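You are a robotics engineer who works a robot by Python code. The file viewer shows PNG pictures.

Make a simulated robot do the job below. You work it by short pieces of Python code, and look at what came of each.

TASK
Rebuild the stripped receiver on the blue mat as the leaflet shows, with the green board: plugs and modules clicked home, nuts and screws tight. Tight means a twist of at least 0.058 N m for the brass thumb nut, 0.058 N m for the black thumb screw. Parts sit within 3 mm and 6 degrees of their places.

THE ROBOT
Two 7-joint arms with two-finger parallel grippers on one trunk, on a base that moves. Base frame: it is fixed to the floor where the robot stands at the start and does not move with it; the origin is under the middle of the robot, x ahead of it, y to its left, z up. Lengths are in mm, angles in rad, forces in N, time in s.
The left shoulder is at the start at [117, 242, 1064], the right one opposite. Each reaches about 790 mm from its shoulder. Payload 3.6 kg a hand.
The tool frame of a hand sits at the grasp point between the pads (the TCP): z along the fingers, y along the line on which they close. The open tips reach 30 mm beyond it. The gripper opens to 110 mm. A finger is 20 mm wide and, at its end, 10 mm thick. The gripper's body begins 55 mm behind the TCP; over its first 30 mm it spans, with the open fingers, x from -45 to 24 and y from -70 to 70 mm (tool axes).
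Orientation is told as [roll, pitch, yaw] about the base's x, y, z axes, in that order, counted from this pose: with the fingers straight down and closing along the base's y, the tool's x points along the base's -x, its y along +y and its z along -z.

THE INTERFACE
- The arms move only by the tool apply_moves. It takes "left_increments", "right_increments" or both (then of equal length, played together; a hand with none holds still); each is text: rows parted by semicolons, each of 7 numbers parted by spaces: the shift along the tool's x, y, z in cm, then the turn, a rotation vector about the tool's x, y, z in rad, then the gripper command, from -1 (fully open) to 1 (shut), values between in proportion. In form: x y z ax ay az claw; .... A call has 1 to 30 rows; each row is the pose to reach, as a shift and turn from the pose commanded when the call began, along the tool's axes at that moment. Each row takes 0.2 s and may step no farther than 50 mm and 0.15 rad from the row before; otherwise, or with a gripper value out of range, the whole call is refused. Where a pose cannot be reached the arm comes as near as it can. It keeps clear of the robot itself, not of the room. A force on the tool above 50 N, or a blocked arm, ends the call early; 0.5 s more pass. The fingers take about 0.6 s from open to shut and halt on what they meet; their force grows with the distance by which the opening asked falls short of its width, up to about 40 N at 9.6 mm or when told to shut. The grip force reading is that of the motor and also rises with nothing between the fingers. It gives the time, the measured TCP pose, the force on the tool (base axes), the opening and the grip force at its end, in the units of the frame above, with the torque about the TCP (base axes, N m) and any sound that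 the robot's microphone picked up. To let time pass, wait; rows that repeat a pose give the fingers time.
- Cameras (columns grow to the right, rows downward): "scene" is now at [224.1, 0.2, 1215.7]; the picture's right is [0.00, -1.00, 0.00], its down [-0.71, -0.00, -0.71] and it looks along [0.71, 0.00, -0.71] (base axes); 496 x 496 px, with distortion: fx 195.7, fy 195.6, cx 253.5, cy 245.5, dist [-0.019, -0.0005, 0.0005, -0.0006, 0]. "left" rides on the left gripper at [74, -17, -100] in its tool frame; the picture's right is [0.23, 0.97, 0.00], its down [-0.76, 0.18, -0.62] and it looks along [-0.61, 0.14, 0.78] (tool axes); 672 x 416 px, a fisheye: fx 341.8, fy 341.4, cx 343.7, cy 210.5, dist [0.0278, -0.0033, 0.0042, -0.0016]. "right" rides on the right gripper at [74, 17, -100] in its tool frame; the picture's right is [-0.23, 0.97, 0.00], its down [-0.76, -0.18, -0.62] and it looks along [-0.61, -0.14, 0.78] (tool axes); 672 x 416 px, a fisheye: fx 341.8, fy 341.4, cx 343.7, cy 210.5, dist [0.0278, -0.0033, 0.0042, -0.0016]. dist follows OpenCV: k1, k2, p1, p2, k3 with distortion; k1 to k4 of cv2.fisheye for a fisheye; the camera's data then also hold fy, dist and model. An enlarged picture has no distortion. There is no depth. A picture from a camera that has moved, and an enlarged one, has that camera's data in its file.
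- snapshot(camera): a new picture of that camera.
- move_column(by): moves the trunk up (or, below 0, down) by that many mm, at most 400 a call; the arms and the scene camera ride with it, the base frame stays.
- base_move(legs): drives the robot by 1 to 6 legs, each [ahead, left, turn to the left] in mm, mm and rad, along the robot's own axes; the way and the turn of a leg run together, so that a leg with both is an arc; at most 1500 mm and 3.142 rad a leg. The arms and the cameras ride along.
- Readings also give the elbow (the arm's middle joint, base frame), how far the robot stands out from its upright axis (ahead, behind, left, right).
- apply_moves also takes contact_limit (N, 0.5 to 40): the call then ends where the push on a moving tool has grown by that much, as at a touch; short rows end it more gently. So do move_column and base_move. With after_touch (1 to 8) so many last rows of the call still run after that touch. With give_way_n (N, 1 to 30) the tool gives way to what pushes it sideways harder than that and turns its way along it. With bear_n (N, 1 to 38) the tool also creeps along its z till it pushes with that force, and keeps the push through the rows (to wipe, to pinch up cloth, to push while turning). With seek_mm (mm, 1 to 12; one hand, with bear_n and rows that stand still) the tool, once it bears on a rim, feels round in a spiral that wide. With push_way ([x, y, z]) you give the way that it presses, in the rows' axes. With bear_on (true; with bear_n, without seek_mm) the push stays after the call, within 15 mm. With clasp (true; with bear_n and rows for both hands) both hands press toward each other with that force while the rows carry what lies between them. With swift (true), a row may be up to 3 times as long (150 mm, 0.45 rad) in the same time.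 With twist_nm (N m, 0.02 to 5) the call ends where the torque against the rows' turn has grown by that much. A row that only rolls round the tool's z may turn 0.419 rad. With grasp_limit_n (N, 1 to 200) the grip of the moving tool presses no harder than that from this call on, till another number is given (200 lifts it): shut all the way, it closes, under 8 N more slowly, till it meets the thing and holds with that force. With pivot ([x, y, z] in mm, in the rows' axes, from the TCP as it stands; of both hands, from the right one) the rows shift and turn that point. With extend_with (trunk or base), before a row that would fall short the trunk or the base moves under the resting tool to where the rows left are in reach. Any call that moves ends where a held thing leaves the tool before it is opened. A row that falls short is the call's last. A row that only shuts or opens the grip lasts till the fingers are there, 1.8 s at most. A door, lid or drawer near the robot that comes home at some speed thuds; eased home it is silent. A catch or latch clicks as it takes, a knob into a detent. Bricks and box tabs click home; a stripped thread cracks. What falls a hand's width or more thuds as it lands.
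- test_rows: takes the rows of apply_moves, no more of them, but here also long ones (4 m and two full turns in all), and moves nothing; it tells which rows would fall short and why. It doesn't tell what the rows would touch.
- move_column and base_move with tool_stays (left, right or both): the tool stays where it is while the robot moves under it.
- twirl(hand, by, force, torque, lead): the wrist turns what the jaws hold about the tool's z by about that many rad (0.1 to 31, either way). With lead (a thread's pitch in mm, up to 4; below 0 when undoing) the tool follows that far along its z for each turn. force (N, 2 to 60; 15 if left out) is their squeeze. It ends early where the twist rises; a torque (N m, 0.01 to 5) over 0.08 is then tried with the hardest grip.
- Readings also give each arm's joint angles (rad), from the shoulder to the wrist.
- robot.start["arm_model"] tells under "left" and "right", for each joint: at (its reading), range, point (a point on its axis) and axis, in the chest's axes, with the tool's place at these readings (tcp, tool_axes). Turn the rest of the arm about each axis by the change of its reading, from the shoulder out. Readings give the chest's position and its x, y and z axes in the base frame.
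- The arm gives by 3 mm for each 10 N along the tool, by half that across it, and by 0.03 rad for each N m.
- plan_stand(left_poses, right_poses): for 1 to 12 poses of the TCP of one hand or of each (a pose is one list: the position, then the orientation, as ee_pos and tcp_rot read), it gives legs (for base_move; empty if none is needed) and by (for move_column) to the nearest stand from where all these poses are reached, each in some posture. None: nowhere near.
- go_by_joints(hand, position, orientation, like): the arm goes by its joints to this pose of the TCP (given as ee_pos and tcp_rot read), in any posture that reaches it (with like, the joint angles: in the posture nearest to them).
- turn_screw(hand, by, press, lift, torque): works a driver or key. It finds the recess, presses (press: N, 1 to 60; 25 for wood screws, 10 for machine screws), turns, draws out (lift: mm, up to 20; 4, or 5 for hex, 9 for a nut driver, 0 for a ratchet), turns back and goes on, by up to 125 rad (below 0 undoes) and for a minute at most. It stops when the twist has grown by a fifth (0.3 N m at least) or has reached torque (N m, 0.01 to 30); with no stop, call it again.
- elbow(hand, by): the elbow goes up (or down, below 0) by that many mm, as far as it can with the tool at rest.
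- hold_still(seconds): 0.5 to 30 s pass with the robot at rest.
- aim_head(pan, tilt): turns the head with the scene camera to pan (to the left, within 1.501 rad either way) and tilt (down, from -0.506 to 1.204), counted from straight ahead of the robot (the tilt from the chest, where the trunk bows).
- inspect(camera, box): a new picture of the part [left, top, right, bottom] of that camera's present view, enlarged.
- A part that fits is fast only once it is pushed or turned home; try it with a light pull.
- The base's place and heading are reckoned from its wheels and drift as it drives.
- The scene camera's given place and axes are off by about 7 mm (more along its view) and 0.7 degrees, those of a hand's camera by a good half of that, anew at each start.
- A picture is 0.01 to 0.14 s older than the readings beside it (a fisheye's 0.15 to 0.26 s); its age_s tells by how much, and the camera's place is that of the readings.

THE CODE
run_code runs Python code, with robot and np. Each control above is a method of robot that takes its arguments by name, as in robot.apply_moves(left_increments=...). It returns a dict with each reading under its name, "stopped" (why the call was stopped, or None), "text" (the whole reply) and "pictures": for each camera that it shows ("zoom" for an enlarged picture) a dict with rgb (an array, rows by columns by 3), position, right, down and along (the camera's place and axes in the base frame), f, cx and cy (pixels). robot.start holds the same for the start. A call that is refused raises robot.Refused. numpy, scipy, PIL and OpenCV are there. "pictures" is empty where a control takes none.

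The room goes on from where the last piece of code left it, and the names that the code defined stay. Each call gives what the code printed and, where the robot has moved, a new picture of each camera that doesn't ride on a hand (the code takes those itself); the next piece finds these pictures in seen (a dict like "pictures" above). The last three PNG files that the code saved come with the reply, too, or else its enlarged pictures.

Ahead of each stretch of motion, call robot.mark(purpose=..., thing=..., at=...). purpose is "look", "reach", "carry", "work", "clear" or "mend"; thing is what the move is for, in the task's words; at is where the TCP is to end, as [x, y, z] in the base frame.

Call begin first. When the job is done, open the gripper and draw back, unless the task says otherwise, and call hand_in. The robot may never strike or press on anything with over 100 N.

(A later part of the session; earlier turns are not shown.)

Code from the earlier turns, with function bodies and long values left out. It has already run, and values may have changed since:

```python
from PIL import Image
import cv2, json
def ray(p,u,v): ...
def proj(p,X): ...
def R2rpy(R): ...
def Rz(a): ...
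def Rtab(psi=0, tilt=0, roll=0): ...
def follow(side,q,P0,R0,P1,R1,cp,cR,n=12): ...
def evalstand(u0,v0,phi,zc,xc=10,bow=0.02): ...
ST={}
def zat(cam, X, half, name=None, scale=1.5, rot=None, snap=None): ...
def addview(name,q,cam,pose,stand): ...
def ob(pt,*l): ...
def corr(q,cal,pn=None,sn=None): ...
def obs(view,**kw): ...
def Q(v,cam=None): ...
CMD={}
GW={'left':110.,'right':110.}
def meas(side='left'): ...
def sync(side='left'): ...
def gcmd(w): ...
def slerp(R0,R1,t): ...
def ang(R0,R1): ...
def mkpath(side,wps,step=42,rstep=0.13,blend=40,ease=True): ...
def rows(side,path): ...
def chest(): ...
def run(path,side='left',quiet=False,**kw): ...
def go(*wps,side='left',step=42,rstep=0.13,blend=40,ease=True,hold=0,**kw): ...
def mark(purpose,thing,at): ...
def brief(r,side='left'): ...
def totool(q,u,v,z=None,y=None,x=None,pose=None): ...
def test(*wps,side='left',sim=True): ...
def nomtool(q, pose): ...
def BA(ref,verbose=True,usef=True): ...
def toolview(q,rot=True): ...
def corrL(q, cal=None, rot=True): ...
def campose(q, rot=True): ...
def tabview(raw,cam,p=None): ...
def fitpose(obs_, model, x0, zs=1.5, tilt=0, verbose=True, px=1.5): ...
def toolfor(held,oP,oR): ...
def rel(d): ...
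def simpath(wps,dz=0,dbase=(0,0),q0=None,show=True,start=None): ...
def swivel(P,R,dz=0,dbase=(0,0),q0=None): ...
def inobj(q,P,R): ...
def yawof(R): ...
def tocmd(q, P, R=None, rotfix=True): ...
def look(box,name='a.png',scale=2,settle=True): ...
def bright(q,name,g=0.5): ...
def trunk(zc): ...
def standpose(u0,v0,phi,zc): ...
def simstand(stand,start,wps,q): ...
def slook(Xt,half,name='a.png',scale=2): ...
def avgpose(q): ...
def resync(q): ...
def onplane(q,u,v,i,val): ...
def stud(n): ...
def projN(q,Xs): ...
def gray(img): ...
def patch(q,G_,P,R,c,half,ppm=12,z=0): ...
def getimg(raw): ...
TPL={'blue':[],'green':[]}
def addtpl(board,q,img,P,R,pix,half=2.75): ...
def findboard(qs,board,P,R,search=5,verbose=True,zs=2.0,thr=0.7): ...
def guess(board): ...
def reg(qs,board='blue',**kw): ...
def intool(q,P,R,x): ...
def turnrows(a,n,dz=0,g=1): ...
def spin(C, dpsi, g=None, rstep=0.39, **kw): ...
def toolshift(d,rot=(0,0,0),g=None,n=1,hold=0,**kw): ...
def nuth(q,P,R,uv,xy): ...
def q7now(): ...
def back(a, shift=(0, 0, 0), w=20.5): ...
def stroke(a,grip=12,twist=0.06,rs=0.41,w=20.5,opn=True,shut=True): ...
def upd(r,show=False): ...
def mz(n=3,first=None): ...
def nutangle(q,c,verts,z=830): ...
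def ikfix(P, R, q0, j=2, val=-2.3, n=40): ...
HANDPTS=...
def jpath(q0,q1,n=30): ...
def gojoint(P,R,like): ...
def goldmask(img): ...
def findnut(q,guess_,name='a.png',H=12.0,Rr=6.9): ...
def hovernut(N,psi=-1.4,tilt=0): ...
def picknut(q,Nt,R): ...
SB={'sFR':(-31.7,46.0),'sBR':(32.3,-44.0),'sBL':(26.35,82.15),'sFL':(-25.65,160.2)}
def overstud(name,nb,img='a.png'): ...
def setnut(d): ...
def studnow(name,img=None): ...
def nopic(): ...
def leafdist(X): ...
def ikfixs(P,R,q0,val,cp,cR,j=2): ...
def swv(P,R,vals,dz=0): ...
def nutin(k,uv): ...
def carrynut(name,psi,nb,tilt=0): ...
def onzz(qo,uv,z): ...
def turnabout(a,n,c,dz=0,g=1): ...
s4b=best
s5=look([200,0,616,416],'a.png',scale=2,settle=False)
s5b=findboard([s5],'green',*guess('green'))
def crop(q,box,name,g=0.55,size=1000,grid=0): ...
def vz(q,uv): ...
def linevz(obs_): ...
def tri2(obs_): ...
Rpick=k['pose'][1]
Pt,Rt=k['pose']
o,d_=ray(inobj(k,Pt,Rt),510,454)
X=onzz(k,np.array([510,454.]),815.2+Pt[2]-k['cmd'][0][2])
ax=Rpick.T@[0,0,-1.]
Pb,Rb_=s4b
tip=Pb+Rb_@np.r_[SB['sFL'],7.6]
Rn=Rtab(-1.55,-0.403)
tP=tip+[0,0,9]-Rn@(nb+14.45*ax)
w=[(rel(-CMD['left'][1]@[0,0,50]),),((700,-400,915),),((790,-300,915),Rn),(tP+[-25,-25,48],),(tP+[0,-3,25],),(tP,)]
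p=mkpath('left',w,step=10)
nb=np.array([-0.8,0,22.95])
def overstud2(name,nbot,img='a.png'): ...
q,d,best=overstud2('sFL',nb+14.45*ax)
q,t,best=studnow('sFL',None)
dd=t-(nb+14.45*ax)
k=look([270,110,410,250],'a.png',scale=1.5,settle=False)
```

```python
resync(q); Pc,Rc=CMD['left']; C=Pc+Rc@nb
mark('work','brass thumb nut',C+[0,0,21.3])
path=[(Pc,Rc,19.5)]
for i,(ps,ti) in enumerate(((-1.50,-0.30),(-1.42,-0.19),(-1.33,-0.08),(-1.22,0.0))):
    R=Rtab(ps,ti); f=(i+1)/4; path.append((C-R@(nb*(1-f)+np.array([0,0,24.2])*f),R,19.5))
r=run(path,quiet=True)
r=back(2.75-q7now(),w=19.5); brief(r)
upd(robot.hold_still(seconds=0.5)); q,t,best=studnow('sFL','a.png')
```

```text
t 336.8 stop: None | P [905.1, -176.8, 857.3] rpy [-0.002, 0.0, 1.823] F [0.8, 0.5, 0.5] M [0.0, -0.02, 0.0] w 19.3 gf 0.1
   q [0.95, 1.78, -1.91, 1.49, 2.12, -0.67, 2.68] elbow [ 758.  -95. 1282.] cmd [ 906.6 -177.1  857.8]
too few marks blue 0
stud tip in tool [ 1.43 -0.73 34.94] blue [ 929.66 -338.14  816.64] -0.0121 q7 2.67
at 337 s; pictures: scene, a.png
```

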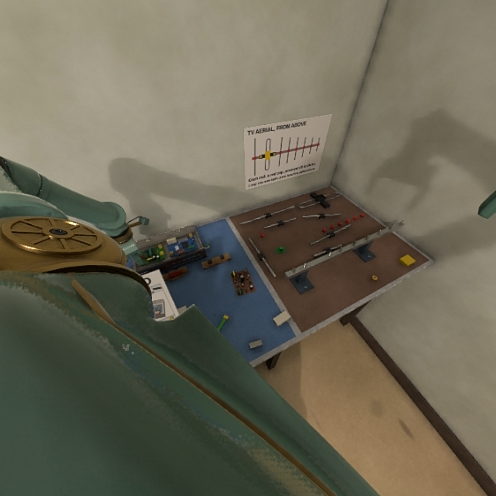

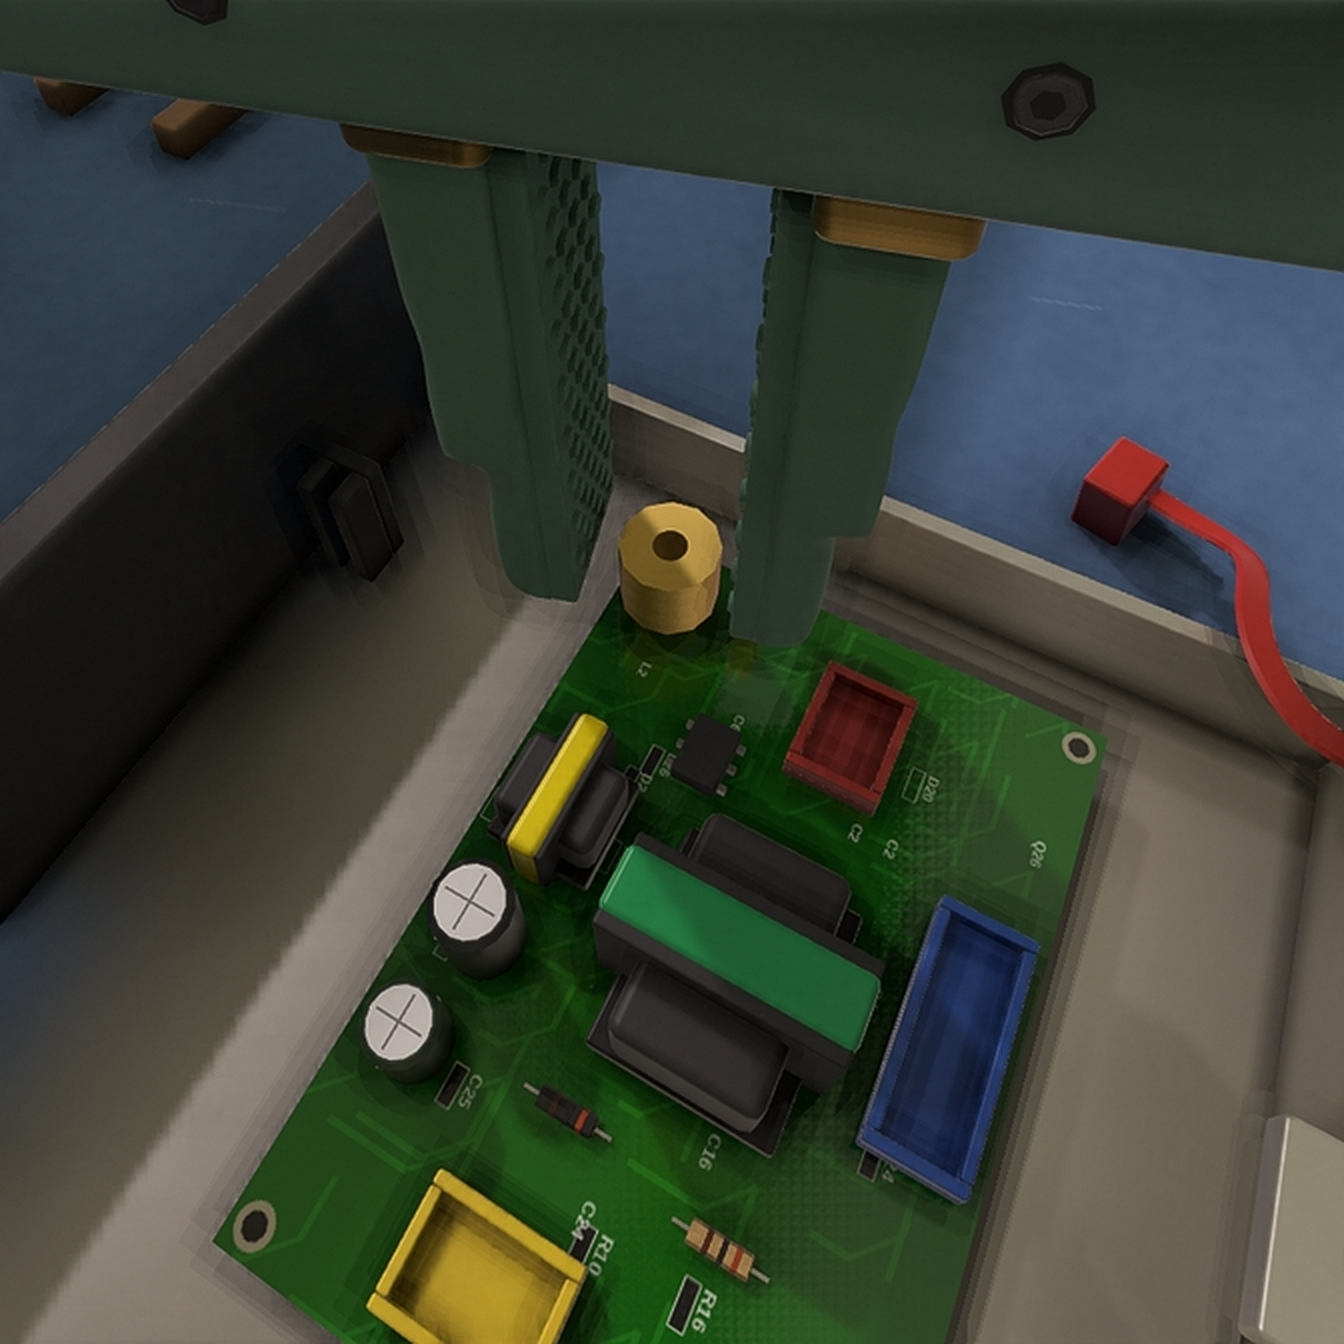

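```python
s8=q; s8b=best; print('nut top',nuth(q,*best,(670,544),SB['sFL']))
resync(q)
sh=np.array([1.3,-0.7,0.7])
r=toolshift(sh,g=17,quiet=True); r=toolshift((0,0,0),g=0,grasp_limit_n=20,quiet=True)
r=upd(robot.apply_moves(left_increments=turnabout(5.3,14,(0,0),0.6),bear_n=2.5,twist_nm=0.11)); sync(); GW['left']=0; brief(r)
upd(robot.hold_still(seconds=0.5)); q,t,best=studnow('sFL','a.png')
```

```text
nut top (np.float64(18.041126473181436), np.float64(0.19277200451665735))
t 341.9 stop: None | P [906.0, -177.0, 856.7] rpy [-0.003, 0.004, 2.794] F [-0.2, -0.2, 2.0] M [0.04, 0.01, 0.0] w 12.5 gf 19.6
   q [1.37, 1.83, -2.19, 1.49, 1.99, -0.8, -2.55] elbow [ 748.  -74. 1268.] cmd [ 906.  -177.   856.7]
too few marks blue 0
stud tip in tool [ 0.38 -0.19 33.2 ] blue [ 930.1  -337.21  816.27] -0.0113 q7 -2.545
at 342 s; pictures: scene, a.png
```

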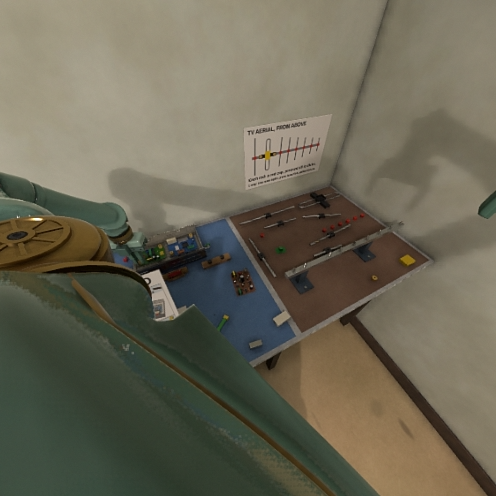

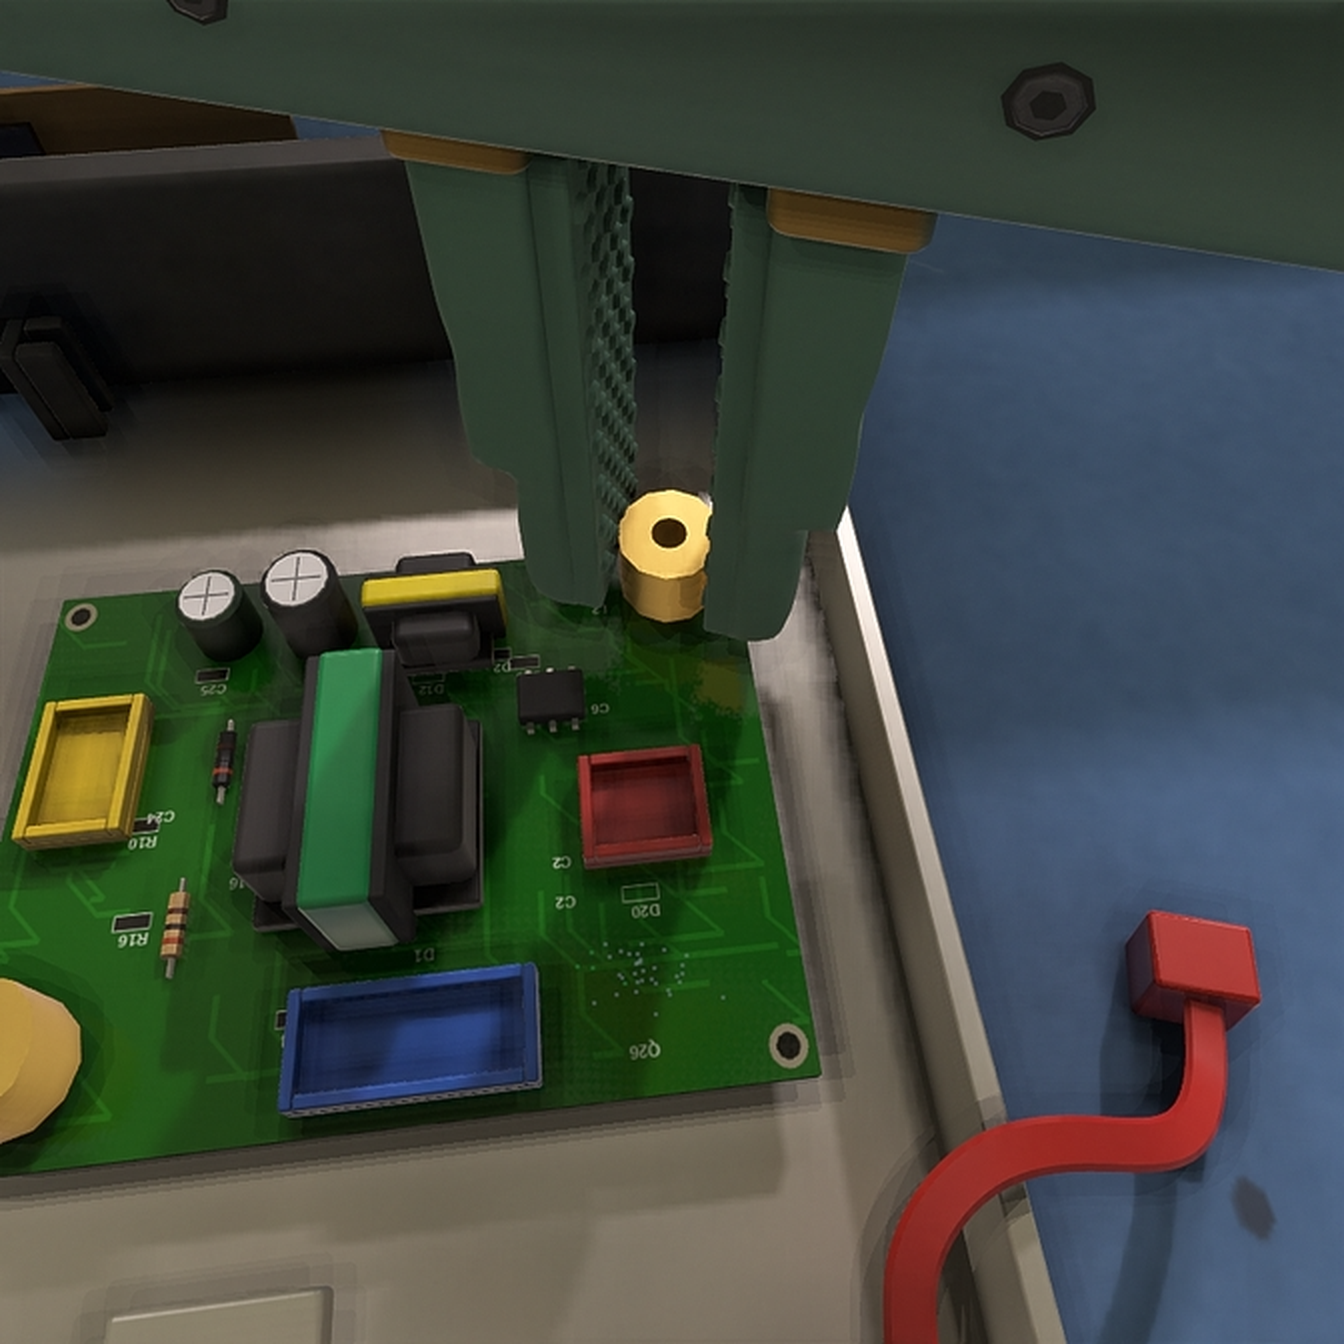

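```python
s9=q; s9b=best; h=nuth(q,*best,(669,532),SB['sFL']); print('nut top',h,'remaining',(h[0]-14.6)/0.7*2*np.pi)
if h[0]<17.5:
    r=toolshift((0,0,0),g=19.5,quiet=True)
    r=back(5.3,(0.3,-0.15,-0.3),w=19.5)
    for i in range(3):
        r=stroke(5.3,grip=20,twist=0.11,w=19.5)
        if r['stopped']: break
        r=back(5.3,w=19.5)
    brief(r)
    upd(robot.hold_still(seconds=0.5))
    q,t,best=studnow('sFL','a.png')
```

```text
nut top (np.float64(17.553243861126404), np.float64(0.025282467345772105)) remaining 26.50825490963962
at 342 s; pictures: none, as the robot has not moved
```

```python
r=toolshift((0,0,0),g=19.5,quiet=True)
r=back(5.3,(0.3,-0.15,-0.3),w=19.5)
r=toolshift((0,0,0),g=0,grasp_limit_n=20,quiet=True)
r=upd(robot.apply_moves(left_increments=turnabout(5.3,13,(0,0),0.6),bear_n=2.0,twist_nm=0.11)); sync(); GW['left']=0; brief(r)
upd(robot.hold_still(seconds=0.5)); q,t,best=studnow('sFL',None)
def holecentre(q,guess_px,rad=32):
    g=gray(q['img']); x0,y0=np.round(guess_px).astype(int); p=g[y0-rad:y0+rad+1,x0-rad:x0+rad+1]; 
    thr=(np.percentile(p,8)+np.median(p))/2; n,lab,st,cen=cv2.connectedComponentsWithStats((p<thr).astype(np.uint8)); i=min(range(1,n),key=lambda i:np.linalg.norm(cen[i]-rad)+(100 if st[i,4]<200 else 0)); return cen[i]+[x0-rad,y0-rad]
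uv=holecentre(q,(669,532)); h=nuth(q,*best,uv,SB['sFL']); print(uv,'nut top',h,'remaining',(h[0]-14.6)/0.7*2*np.pi)
print('before',nuth(s9,*s9b,holecentre(s9,(669,532)),SB['sFL']))
fa=crop(q,(520,400,820,700),'a.png',1,600)
```

```text
t 349.9 stop: None | P [906.5, -177.5, 856.8] rpy [-0.004, -0.001, 2.792] F [-0.8, 2.0, 0.7] M [0.02, 0.02, 0.03] w 13.0 gf 18.0
   q [1.13, 1.79, -2.04, 1.48, 2.07, -0.72, -2.6] elbow [ 753.  -88. 1276.] cmd [ 906.5 -177.5  856.8]
too few marks blue 0
stud tip in tool [ 0.17 -0.18 32.26] blue [ 930.24 -337.81  816.56] -0.0124 q7 -2.601
[669.16 530.23] nut top (np.float64(16.71460333234144), np.float64(0.057222162364577944)) remaining 18.980635126115327
before (np.float64(17.34024300935276), np.float64(0.06849954378289508))
a.png origin (520, 400) scale 2.0
at 350 s; pictures: scene, a.png
```

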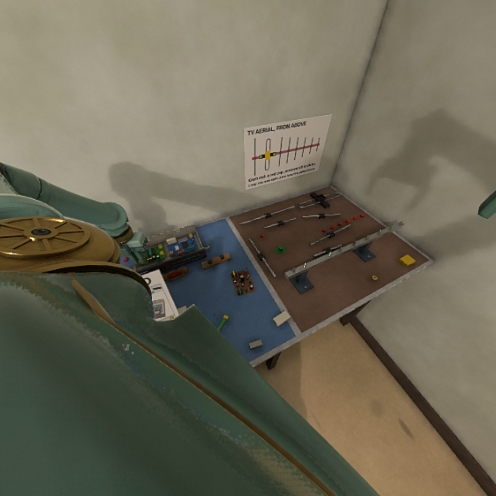

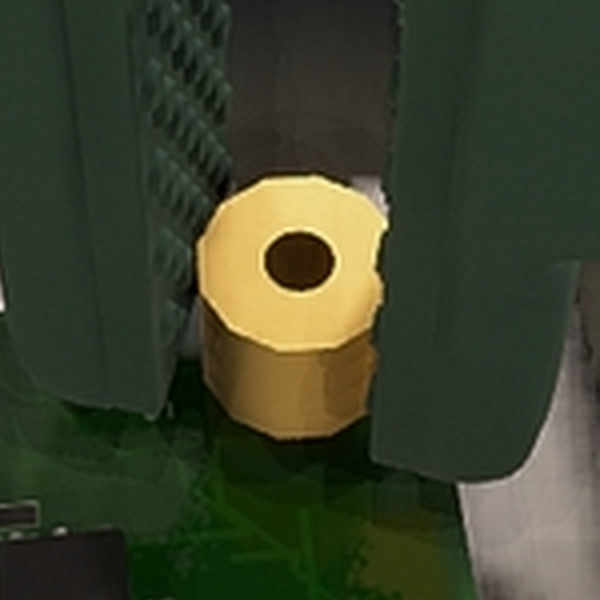

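```python
resync(q)
r=toolshift((0,0,0),g=19.5,quiet=True)
r=back(5.3,(0.15,-0.15,-0.8),w=19.5)
for i in range(3):
    r=stroke(5.3,grip=20,twist=0.11,w=19.5)
    if r['stopped']: break
    r=back(5.3 if i<2 else 4.6,w=19.5)
brief(r)
upd(robot.hold_still(seconds=0.5))
q,t,best=studnow('sFL',None)
uv=holecentre(q,(669,535)); h=nuth(q,*best,uv,SB['sFL']); print(uv,'nut top',h,'remaining',(h[0]-14.6)/0.7*2*np.pi)
Image.fromarray(q['img']).resize((900,900)).save('a.png')
```

```text
stroke t 358.6 turned 5.13 Mz 0.01 F [0.5, 0.6, 0.3] w 19.0 None
stroke t 365.7 turned 5.11 Mz 0.0 F [0.7, 0.3, 0.8] w 19.3 stopped in row 15 (left hand): the torque grew by the amount asked; the commanded pose is now the measured one
t 365.7 stop: stopped in row 15 (left hand): the torque grew by the amount asked; the commanded pose is now the measured one | P [907.0, -178.3, 854.8] rpy [-0.003, 0.002, 2.826] F [0.8, 0.0, 0.8] M [-0.02, -0.0, 0.0] w 19.3 gf 0.0
   q [1.12, 1.79, -2.04, 1.48, 2.07, -0.71, -2.57] elbow [ 752.  -87. 1272.] cmd [ 907.  -178.3  854.8]
   > stopped in row 15 (left hand): the torque grew by the amount asked; the commanded pose is now the measured one
too few marks blue 0
stud tip in tool [-1.24  1.25 31.13] blue [ 931.51 -339.05  815.95] 0.0045 q7 -2.573
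[669.72 528.74] nut top (np.float64(13.374369684717934), np.float64(1.1428252543384152)) remaining -11.001231984305944
at 366 s; pictures: scene, a.png
```

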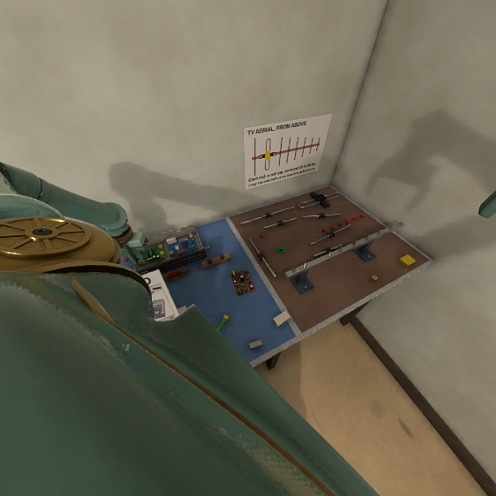

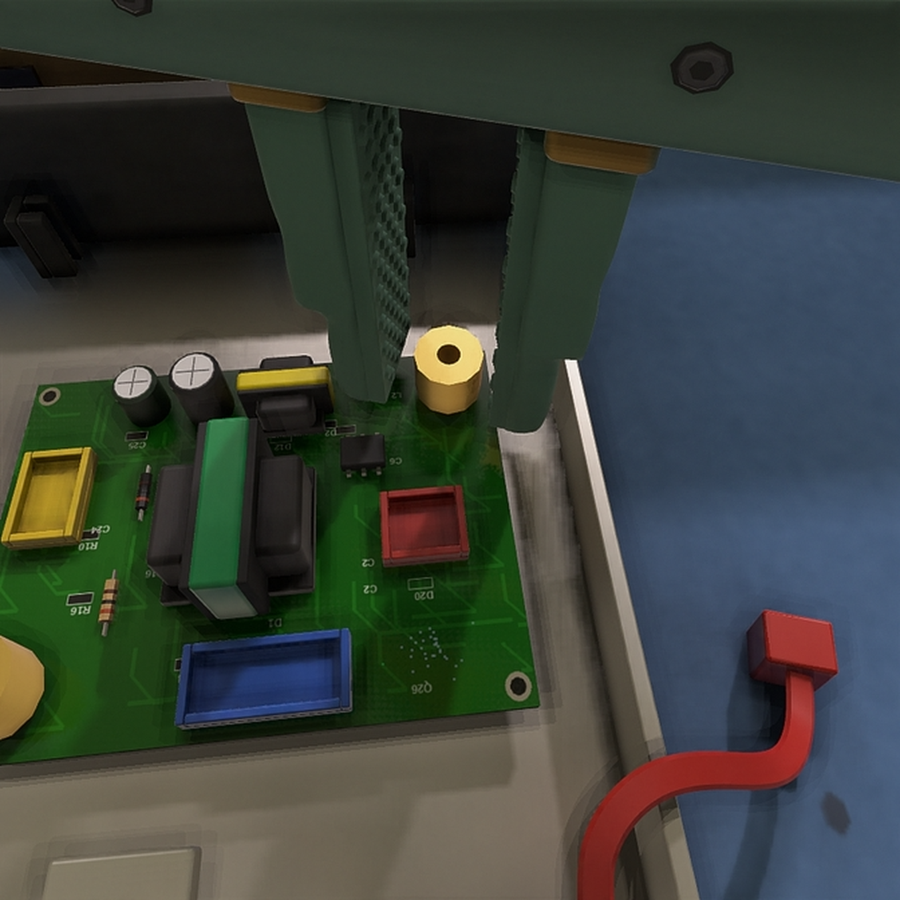

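```python
print(R2rpy(q['pose'][1]),R2rpy(q['meas'][1]),q['pose'][0],q['meas'][0])
for y in (-0.012,0.004,0.02):
    Pg,Rg=guess('green'); P,R=findboard([q],'green',Pg,Rz(y),search=6)
    if P is not None:
        Pb=P-R@np.array([0.8,121.45,0]); print(intool(q,Pb,R,np.r_[SB['sFL'],7.6]),nuth(q,Pb,R,uv,SB['sFL']))
print(len(TPL['green']),[np.round(c,1).tolist() for c,t in TPL['green']])
s=slook((905,-200,830),35,'a.png',scale=1.5)
```

```text
[-0.    0.    2.82] [-0.    0.    2.83] [ 906.54 -178.22  854.68] [ 906.95 -178.3   854.9 ]
green n 9 [931.77, -217.6, 815.94] yaw 0.0045 tilt [-0.1  0.1] rms 0.08
[-1.24  1.25 31.13] (np.float64(13.374462646633901), np.float64(1.1427319728842842))
green n 9 [931.77, -217.6, 815.94] yaw 0.0045 tilt [-0.1  0.1] rms 0.08
[-1.24  1.25 31.13] (np.float64(13.374379643571686), np.float64(1.1428611149265353))
green n 9 [931.77, -217.6, 815.94] yaw 0.0045 tilt [-0.1  0.1] rms 0.08
[-1.24  1.25 31.13] (np.float64(13.374618155701228), np.float64(1.142840484215382))
15 [[-31.9, 46.0], [32.0, -46.0], [-32.0, -46.0], [31.8, 45.9], [30.9, 29.7], [14.8, 31.1], [13.9, 21.6], [9.2, 21.3], [-25.5, 28.6], [11.9, -30.7], [7.3, -18.4], [-1.2, -28.8], [-19.6, -25.6], [-17.4, 17.6], [-34.0, 2.6]]
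at 366 s; pictures: a.png
```

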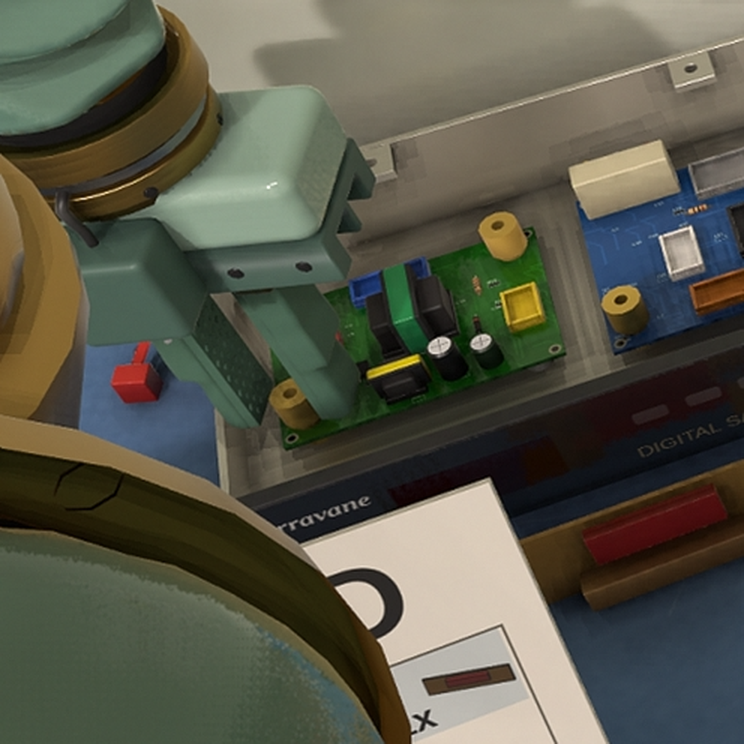

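```python
s10=q
def gfr(b): return (b[0]+b[1]@np.array([0.8,121.45,0]),b[1])
A8=inobj(s8,*gfr(s8b)); A9=inobj(s9,*gfr(s9b))
fa=crop(s8,(480,680,680,900),'a.png',0.6,800); fb=crop(s9,(340,520,560,700),'b.png',0.6,880); fc=crop(s10,(340,480,640,700),'c.png',0.6,900)
```

```text
a.png origin (480, 680) scale 3.636
b.png origin (340, 520) scale 4.0
c.png origin (340, 480) scale 3.0
at 366 s; pictures: a.png, b.png, c.png
```

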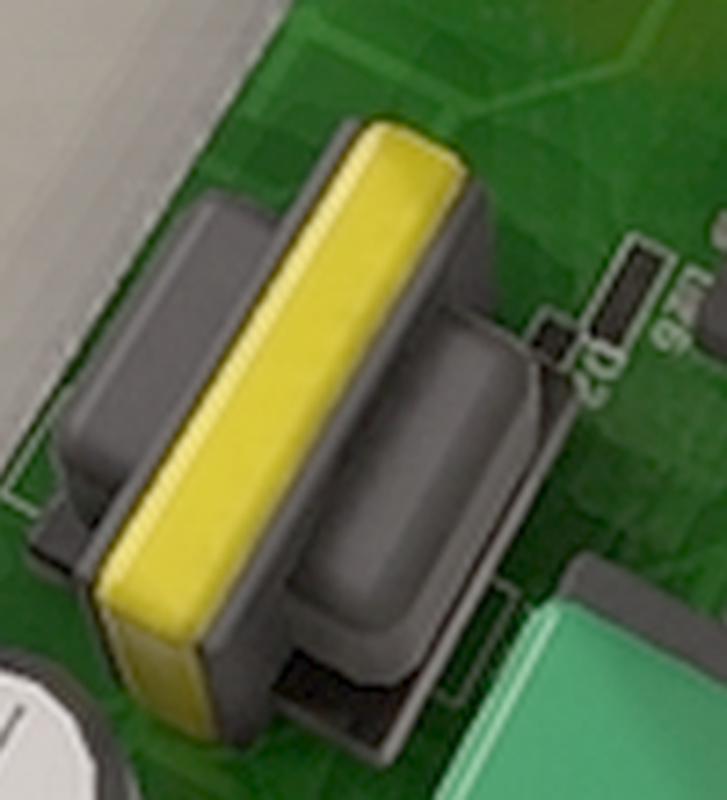

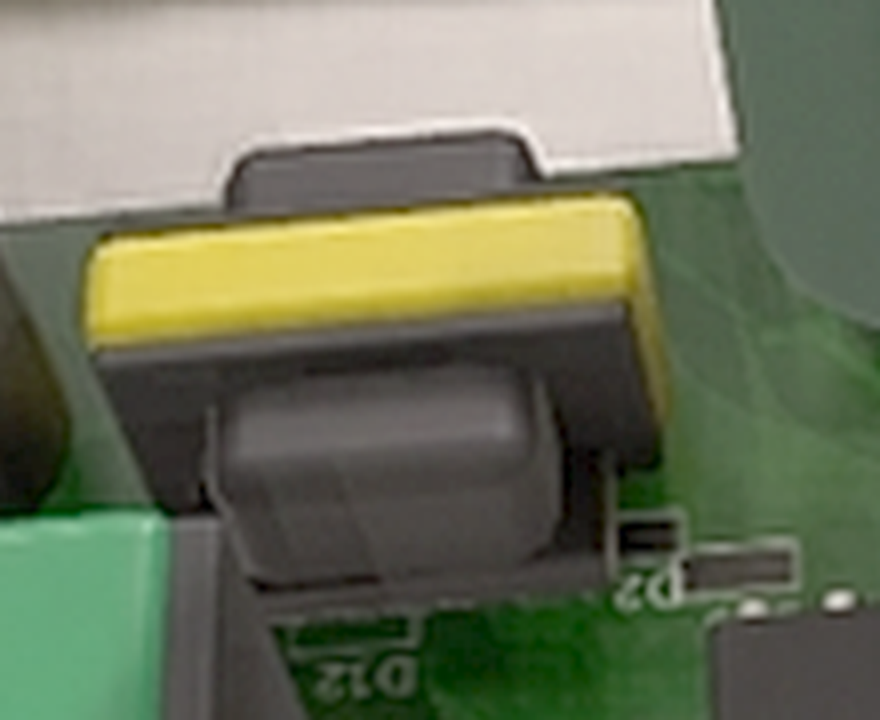

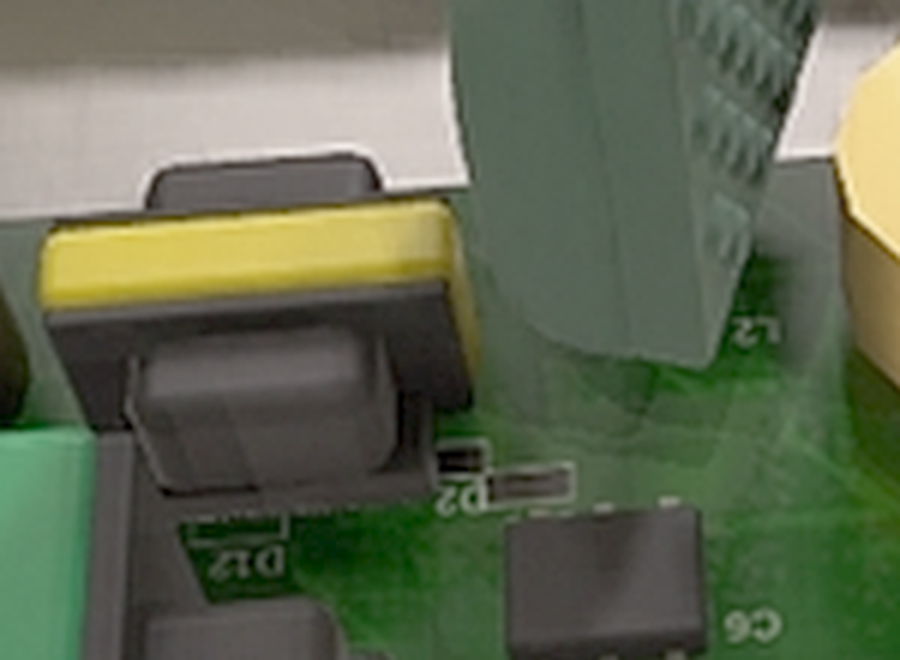

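```python
print(tri2([(A8,fa(378,125)),(A9,fb(625,198))]), tri2([(A8,fa(463,170)),(A9,fb(628,280))]), tri2([(A8,fa(103,590)),(A9,fb(100,243))]))
Pg,Rg=findboard([s10],'green',*guess('green'))
print('tool in green', Rg.T@(s10['pose'][0]-Pg))
Pt,Rt=s10['pose']; o,d_=ray(inobj(s10,Pt,Rt),*uv); zz=(Rt.T@(Pg-Pt))[2]
for hh in (15.2,15.6,16.0): X=o+d_*(zz-hh-o[2])/d_[2]; print(hh,X.round(2),(Rg.T@(Pt+Rt@X-Pg)).round(2))
```

```text
(array([-26.66,  14.93,  11.5 ]), [0.09, 0.09]) (array([-23.32,  14.94,  11.58]), [0.2, 0.2]) (array([-26.64,  -2.82,  11.6 ]), [0.14, 0.14])
green n 9 [931.77, -217.6, 815.94] yaw 0.0045 tilt [-0.1  0.1] rms 0.08
tool in green [-25.06  39.49  38.74]
15.2 [-0.35 -0.11 23.62] [-25.22  39.75  15.12]
15.6 [-0.1  -0.16 23.22] [-24.97  39.72  15.52]
16.0 [ 0.15 -0.22 22.82] [-24.72  39.69  15.92]
at 366 s; pictures: none, as the robot has not moved
```

```python
resync(s10); GW['left']=19.5
def backhop(a,shift=(0,0,0),w=19.5,up=5.5):
    n=int(np.ceil(a/0.41)); s=np.array(shift,float); rws=[(0,0,-up*0.9,0)]
    for k in range(1,n+1):
        z=-up*min(1,(n-k)/1.6); rws.append((s[0]*k/n,s[1]*k/n,z+s[2]*k/n,-a*k/n))
    txt='; '.join('%.4f %.4f %.4f 0 0 %.4f %.3f'%(x/10,y/10,z/10,t,gcmd(w)) for x,y,z,t in rws)
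    r=upd(robot.apply_moves(left_increments=txt)); P,R=CMD['left']; CMD['left']=(P+R@s,R@Rz(-a)); GW['left']=w; return r
r=backhop(5.33,(0,-0.15,-0.3)); brief(r)
r=stroke(3.9,grip=20,twist=0.11,w=19.5)
if not r['stopped']: r=backhop(3.9); brief(r)
upd(robot.hold_still(seconds=0.5))
q=look([170,0,510,300],'a.png',scale=2,settle=False); Pg,Rg=findboard([q],'green',guess('green')[0],Rz(0.004))
uv=holecentre(q,(669,535)); print(uv,nuth(q,Pg,Rg,uv,(-25.05,39.72)))
```

```text
Traceback (most recent call last):
  File "code140", line 8, in <module>
    r=backhop(5.33,(0,-0.15,-0.3)); brief(r)
  File "code140", line 7, in backhop
    r=upd(robot.apply_moves(left_increments=txt)); P,R=CMD['left']; CMD['left']=(P+R@s,R@Rz(-a)); GW['left']=w; return r
          ~~~~~~~~~~~~~~~~~^^^^^^^^^^^^^^^^^^^^^
Refused: row 14 steps farther than a row can; nothing moved
at 366 s; pictures: scene
```

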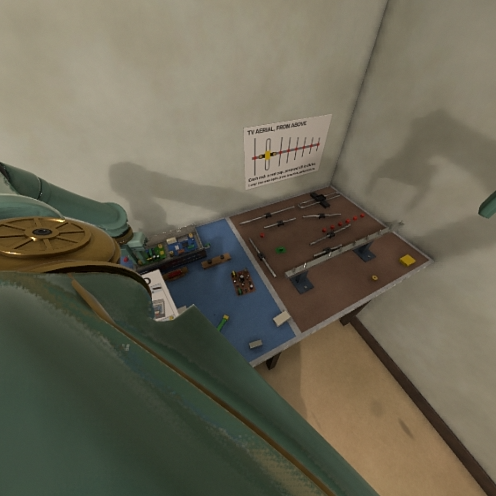

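```python
def backhop(a,shift=(0,0,0),w=19.5,up=5.4):
    n=int(np.ceil(a/0.41)); s=np.array(shift,float); rws=[(0,0,-up*0.9,0)]
    for k in range(1,n+1):
        z=-up*min(1,(n-k)/3); rws.append((s[0]*k/n,s[1]*k/n,z+s[2]*k/n,-a*k/n))
    txt='; '.join('%.4f %.4f %.4f 0 0 %.4f %.3f'%(x/10,y/10,z/10,t,gcmd(w)) for x,y,z,t in rws)
    r=upd(robot.apply_moves(left_increments=txt)); P,R=CMD['left']; CMD['left']=(P+R@s,R@Rz(-a)); GW['left']=w; return r
r=backhop(5.33,(0,-0.15,-0.3)); brief(r)
r=stroke(3.9,grip=20,twist=0.11,w=19.5)
if not r['stopped']: r=backhop(3.9); brief(r)
upd(robot.hold_still(seconds=0.5))
q=look([170,0,510,300],'a.png',scale=2,settle=False); Pg,Rg=findboard([q],'green',guess('green')[0],Rz(0.004))
uv=holecentre(q,(669,535)); print(uv,nuth(q,Pg,Rg,uv,(-25.05,39.72)))
```

```text
t 369.6 stop: None | P [907.4, -178.3, 854.8] rpy [-0.001, 0.001, 1.879] F [-0.4, -0.1, 0.2] M [0.0, -0.02, -0.01] w 19.3 gf 0.0
   q [0.34, 1.77, -1.45, 1.48, 2.34, -0.54, 2.56] elbow [ 769. -123. 1296.] cmd [ 906.8 -178.1  855.1]
stroke t 372.7 turned 3.75 Mz 0.02 F [0.5, -0.8, -0.5] w 20.0 None
t 375.4 stop: None | P [906.8, -178.1, 854.5] rpy [-0.006, -0.001, 1.878] F [-0.2, -0.3, 0.3] M [-0.04, -0.01, -0.02] w 20.0 gf 0.1
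   q [0.31, 1.76, -1.43, 1.48, 2.33, -0.53, 2.56] elbow [ 772. -129. 1294.] cmd [ 906.8 -178.1  854.7]
green n 11 [932.54, -217.12, 815.18] yaw -0.0019 tilt [-0.1 -0.1] rms 0.08
[674.74 535.75] (np.float64(14.837064967597314), np.float64(0.14800496926226994))
at 376 s; pictures: scene, a.png
```

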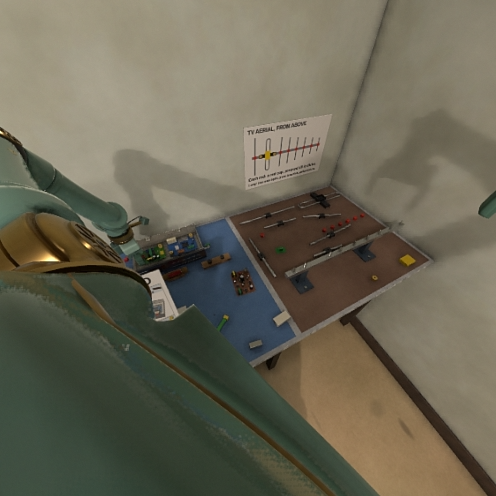

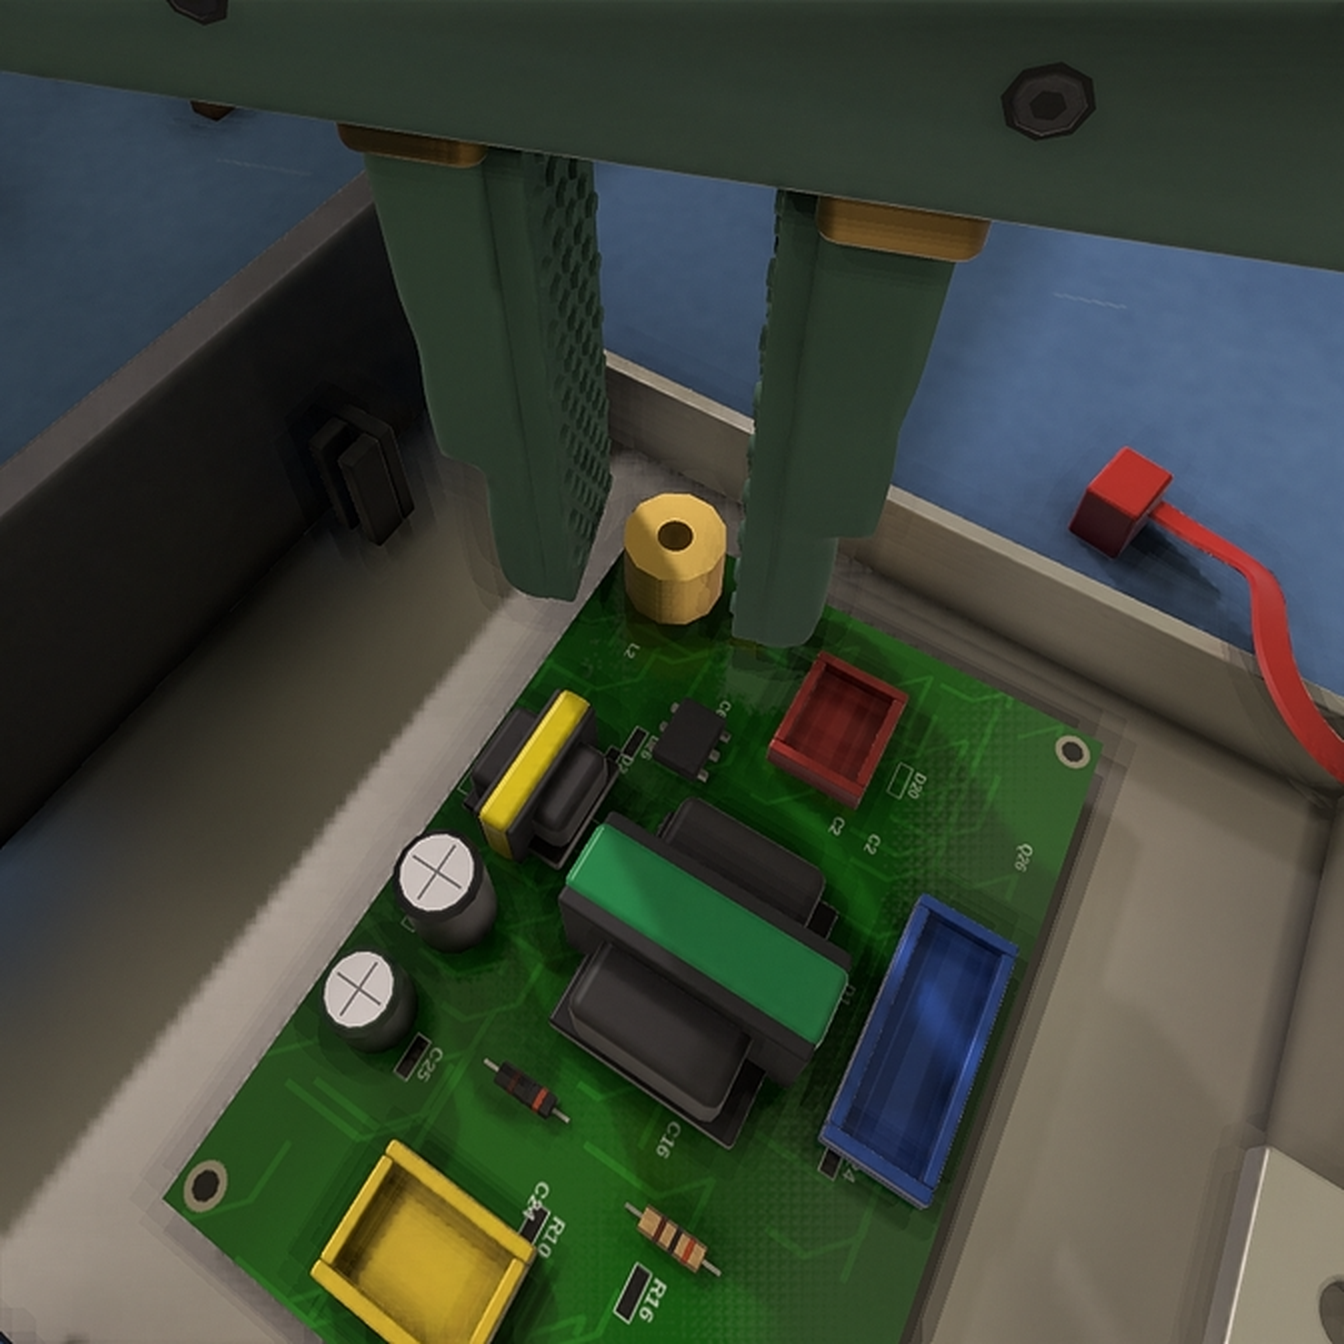

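```python
s11=q; s11g=(Pg,Rg)
z0=np.mean([ST['left_torque'][2]])
q0=q7now(); P,R=CMD['left']
txt='0.0 -0.04 0 0 0 0 %.3f; 0 -0.04 0 0 0 0 1; '%gcmd(17)+'; '.join('0 -0.04 %.4f 0 0 %.4f 1'%(0.044*k/24,3.9*k/24) for k in range(1,25))
r=upd(robot.apply_moves(left_increments=txt,grasp_limit_n=25,twist_nm=0.09)); sync(); GW['left']=0; brief(r); print('turned',q0-q7now())
print(mz(3,r)); nopic()
```

```text
t 378.3 stop: stopped in row 6 (left hand): the torque grew by the amount asked; the commanded pose is now the measured one | P [907.0, -178.5, 854.9] rpy [-0.004, 0.0, 1.3] F [-1.2, 0.3, 2.3] M [0.05, 0.0, -0.12] w 12.8 gf 23.3
   q [0.4, 1.76, -1.5, 1.48, 2.31, -0.55, 2.0] elbow [ 770. -120. 1293.] cmd [ 907.  -178.5  854.9]
   > stopped in row 6 (left hand): the torque grew by the amount asked; the commanded pose is now the measured one
turned 0.5660000000000001
(-0.0475, [-0.12, -0.04, -0.01, -0.02])
at 380 s; pictures: scene, n.png
```

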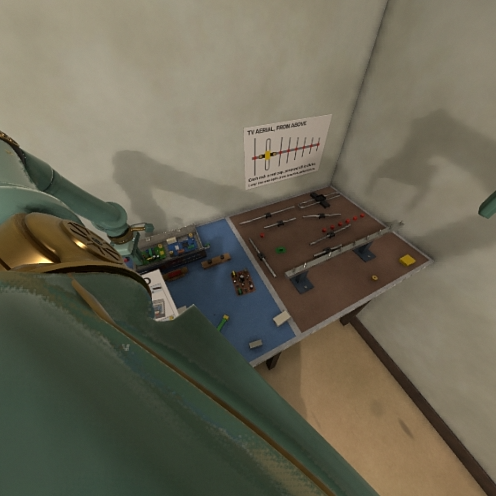

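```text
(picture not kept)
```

```python
r=upd(robot.twirl(hand='left',by=0.6,force=35,torque=0.08,lead=0.7)); sync(); GW['left']=r['left_gripper_width']; brief(r)
upd(robot.hold_still(seconds=0.5))
q=look([170,0,510,300],'a.png',scale=2,settle=False); Pg,Rg=findboard([q],'green',guess('green')[0],Rz(0.0))
uv=holecentre(q,(669,535)); print(uv,nuth(q,Pg,Rg,uv,(-25.05,39.72)))
```

```text
t 389.2 stop: the twist at the wrist rose to the torque asked for | P [907.3, -178.7, 854.5] rpy [0.0, -0.001, 1.285] F [-0.9, -0.1, 0.5] M [0.01, -0.01, -0.01] w 21.4 gf 0.0
   q [0.4, 1.75, -1.49, 1.47, 2.31, -0.55, 1.99] elbow [ 769. -122. 1293.] cmd [ 907.3 -178.7  854.5]
   > fingers rolled: 0.0
   > strokes: 2
   > stopped: the twist at the wrist rose to the torque asked for
green n 11 [932.11, -216.55, 816.42] yaw -0.0006 tilt [-0.   0.1] rms 0.09
[667.26 529.05] (np.float64(14.80763281026276), np.float64(0.12567201415007795))
at 390 s; pictures: scene, a.png
```

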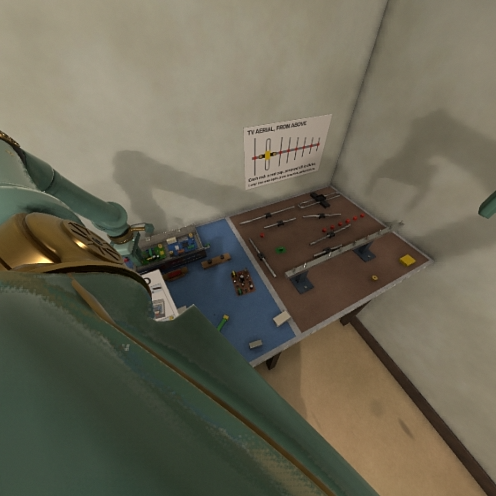

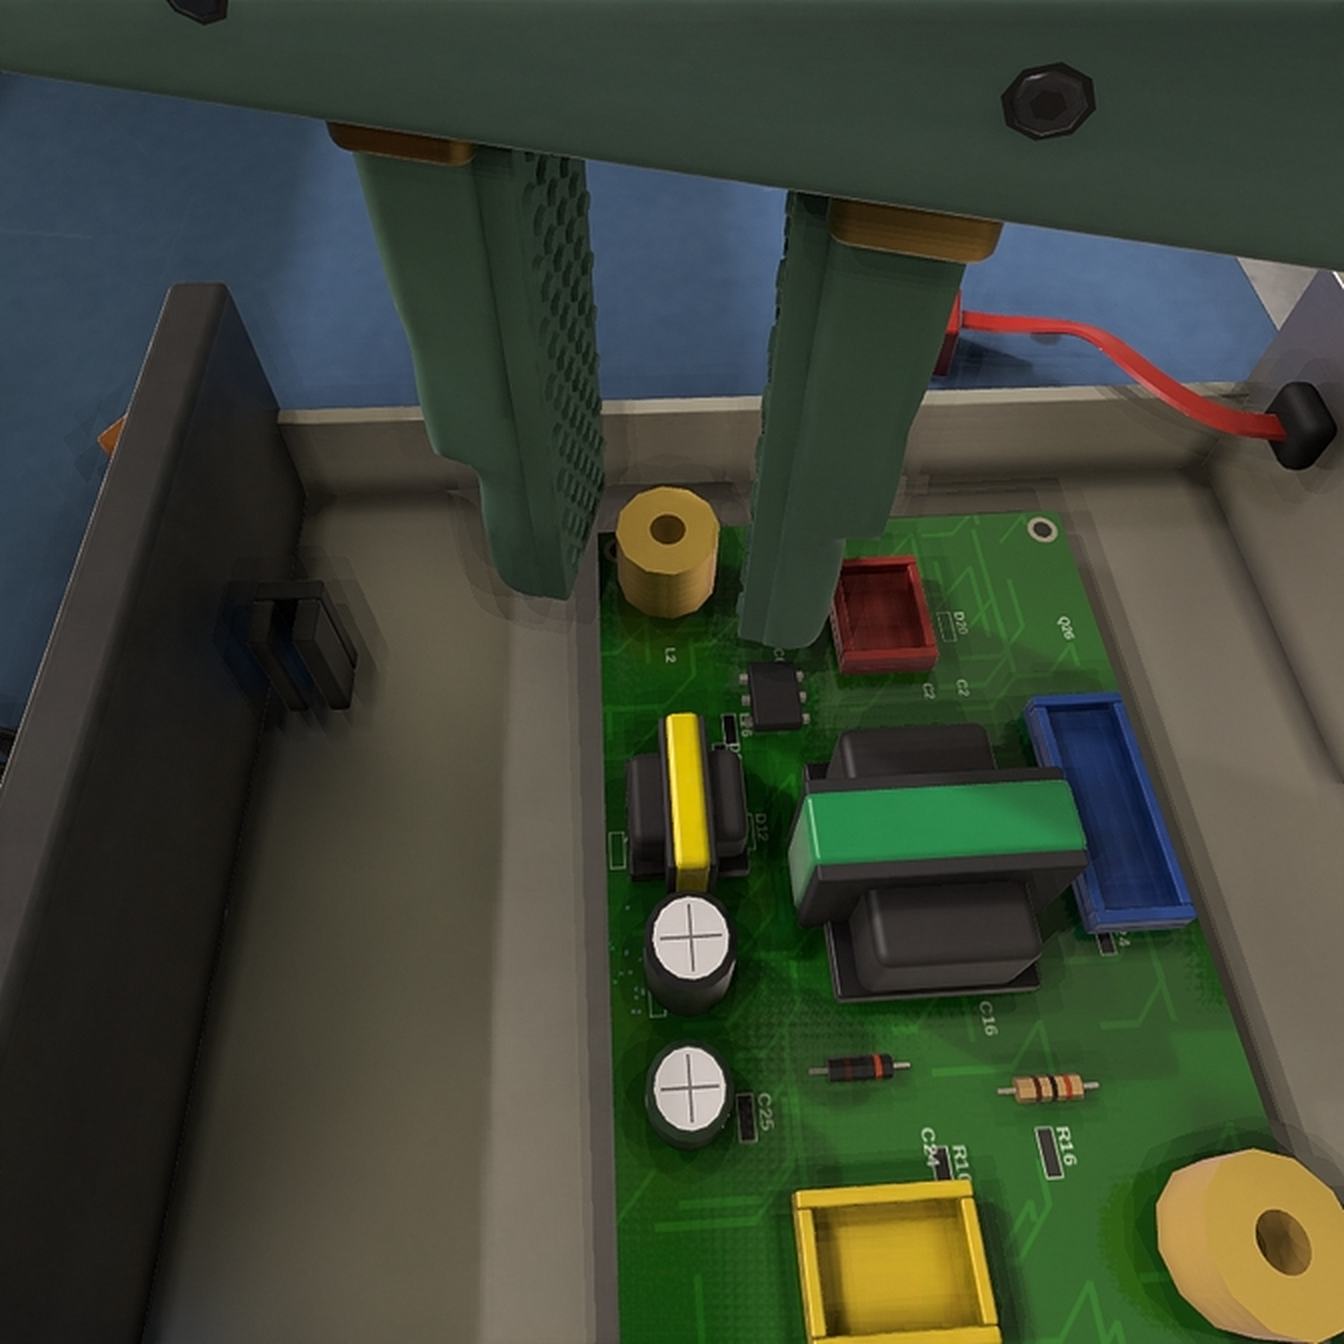

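```python
s12=q; s12g=(Pg,Rg); s10g=findboard([s10],'green',guess('green')[0],Rz(0.0))
obs_=[(inobj(s,*g),holecentre(s,(669,533))) for s,g in ((s10,s10g),(s11,s11g),(s12,s12g))]
M=[];b=[]
for qq,uv in obs_:
    o,d_=ray(qq,*uv); n=np.array([d_[1],-d_[0]]); n/=np.linalg.norm(n); M.append(n); b.append(n@o[:2])
xy=np.linalg.lstsq(np.array(M),np.array(b),rcond=None)[0]; print('stud xy in green',xy,np.array(M)@xy-b)
for (s,g) in ((s10,s10g),(s11,s11g),(s12,s12g)): print(nuth(s,*g,holecentre(s,(669,533)),xy))
uv=holecentre(s12,(1283,1242),rad=50); print(uv,'sBL top',nuth(s12,*s12g,uv,(25.55,-39.3)))
print('sBL s5',nuth(s5,*s5b,holecentre(s5,(931,743),rad=20),(25.55,-39.3)))
k=look([290,140,390,240],'a.png',scale=1.5,settle=False)
```

```text
green n 9 [931.77, -217.6, 815.94] yaw 0.0045 tilt [-0.1  0.1] rms 0.08
stud xy in green [-25.2   39.73] [-0.01  0.03 -0.02]
(np.float64(15.154900325158422), np.float64(0.014244890941592021))
(np.float64(14.715640629719829), np.float64(0.026683324504387863))
(np.float64(14.80627315634652), np.float64(0.021909370776209358))
[1282.62 1241.98] sBL top (np.float64(14.835099878077514), np.float64(0.09698666235744001))
sBL s5 (np.float64(14.679137248469829), np.float64(0.07417860789599397))
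at 390 s; pictures: a.png
```

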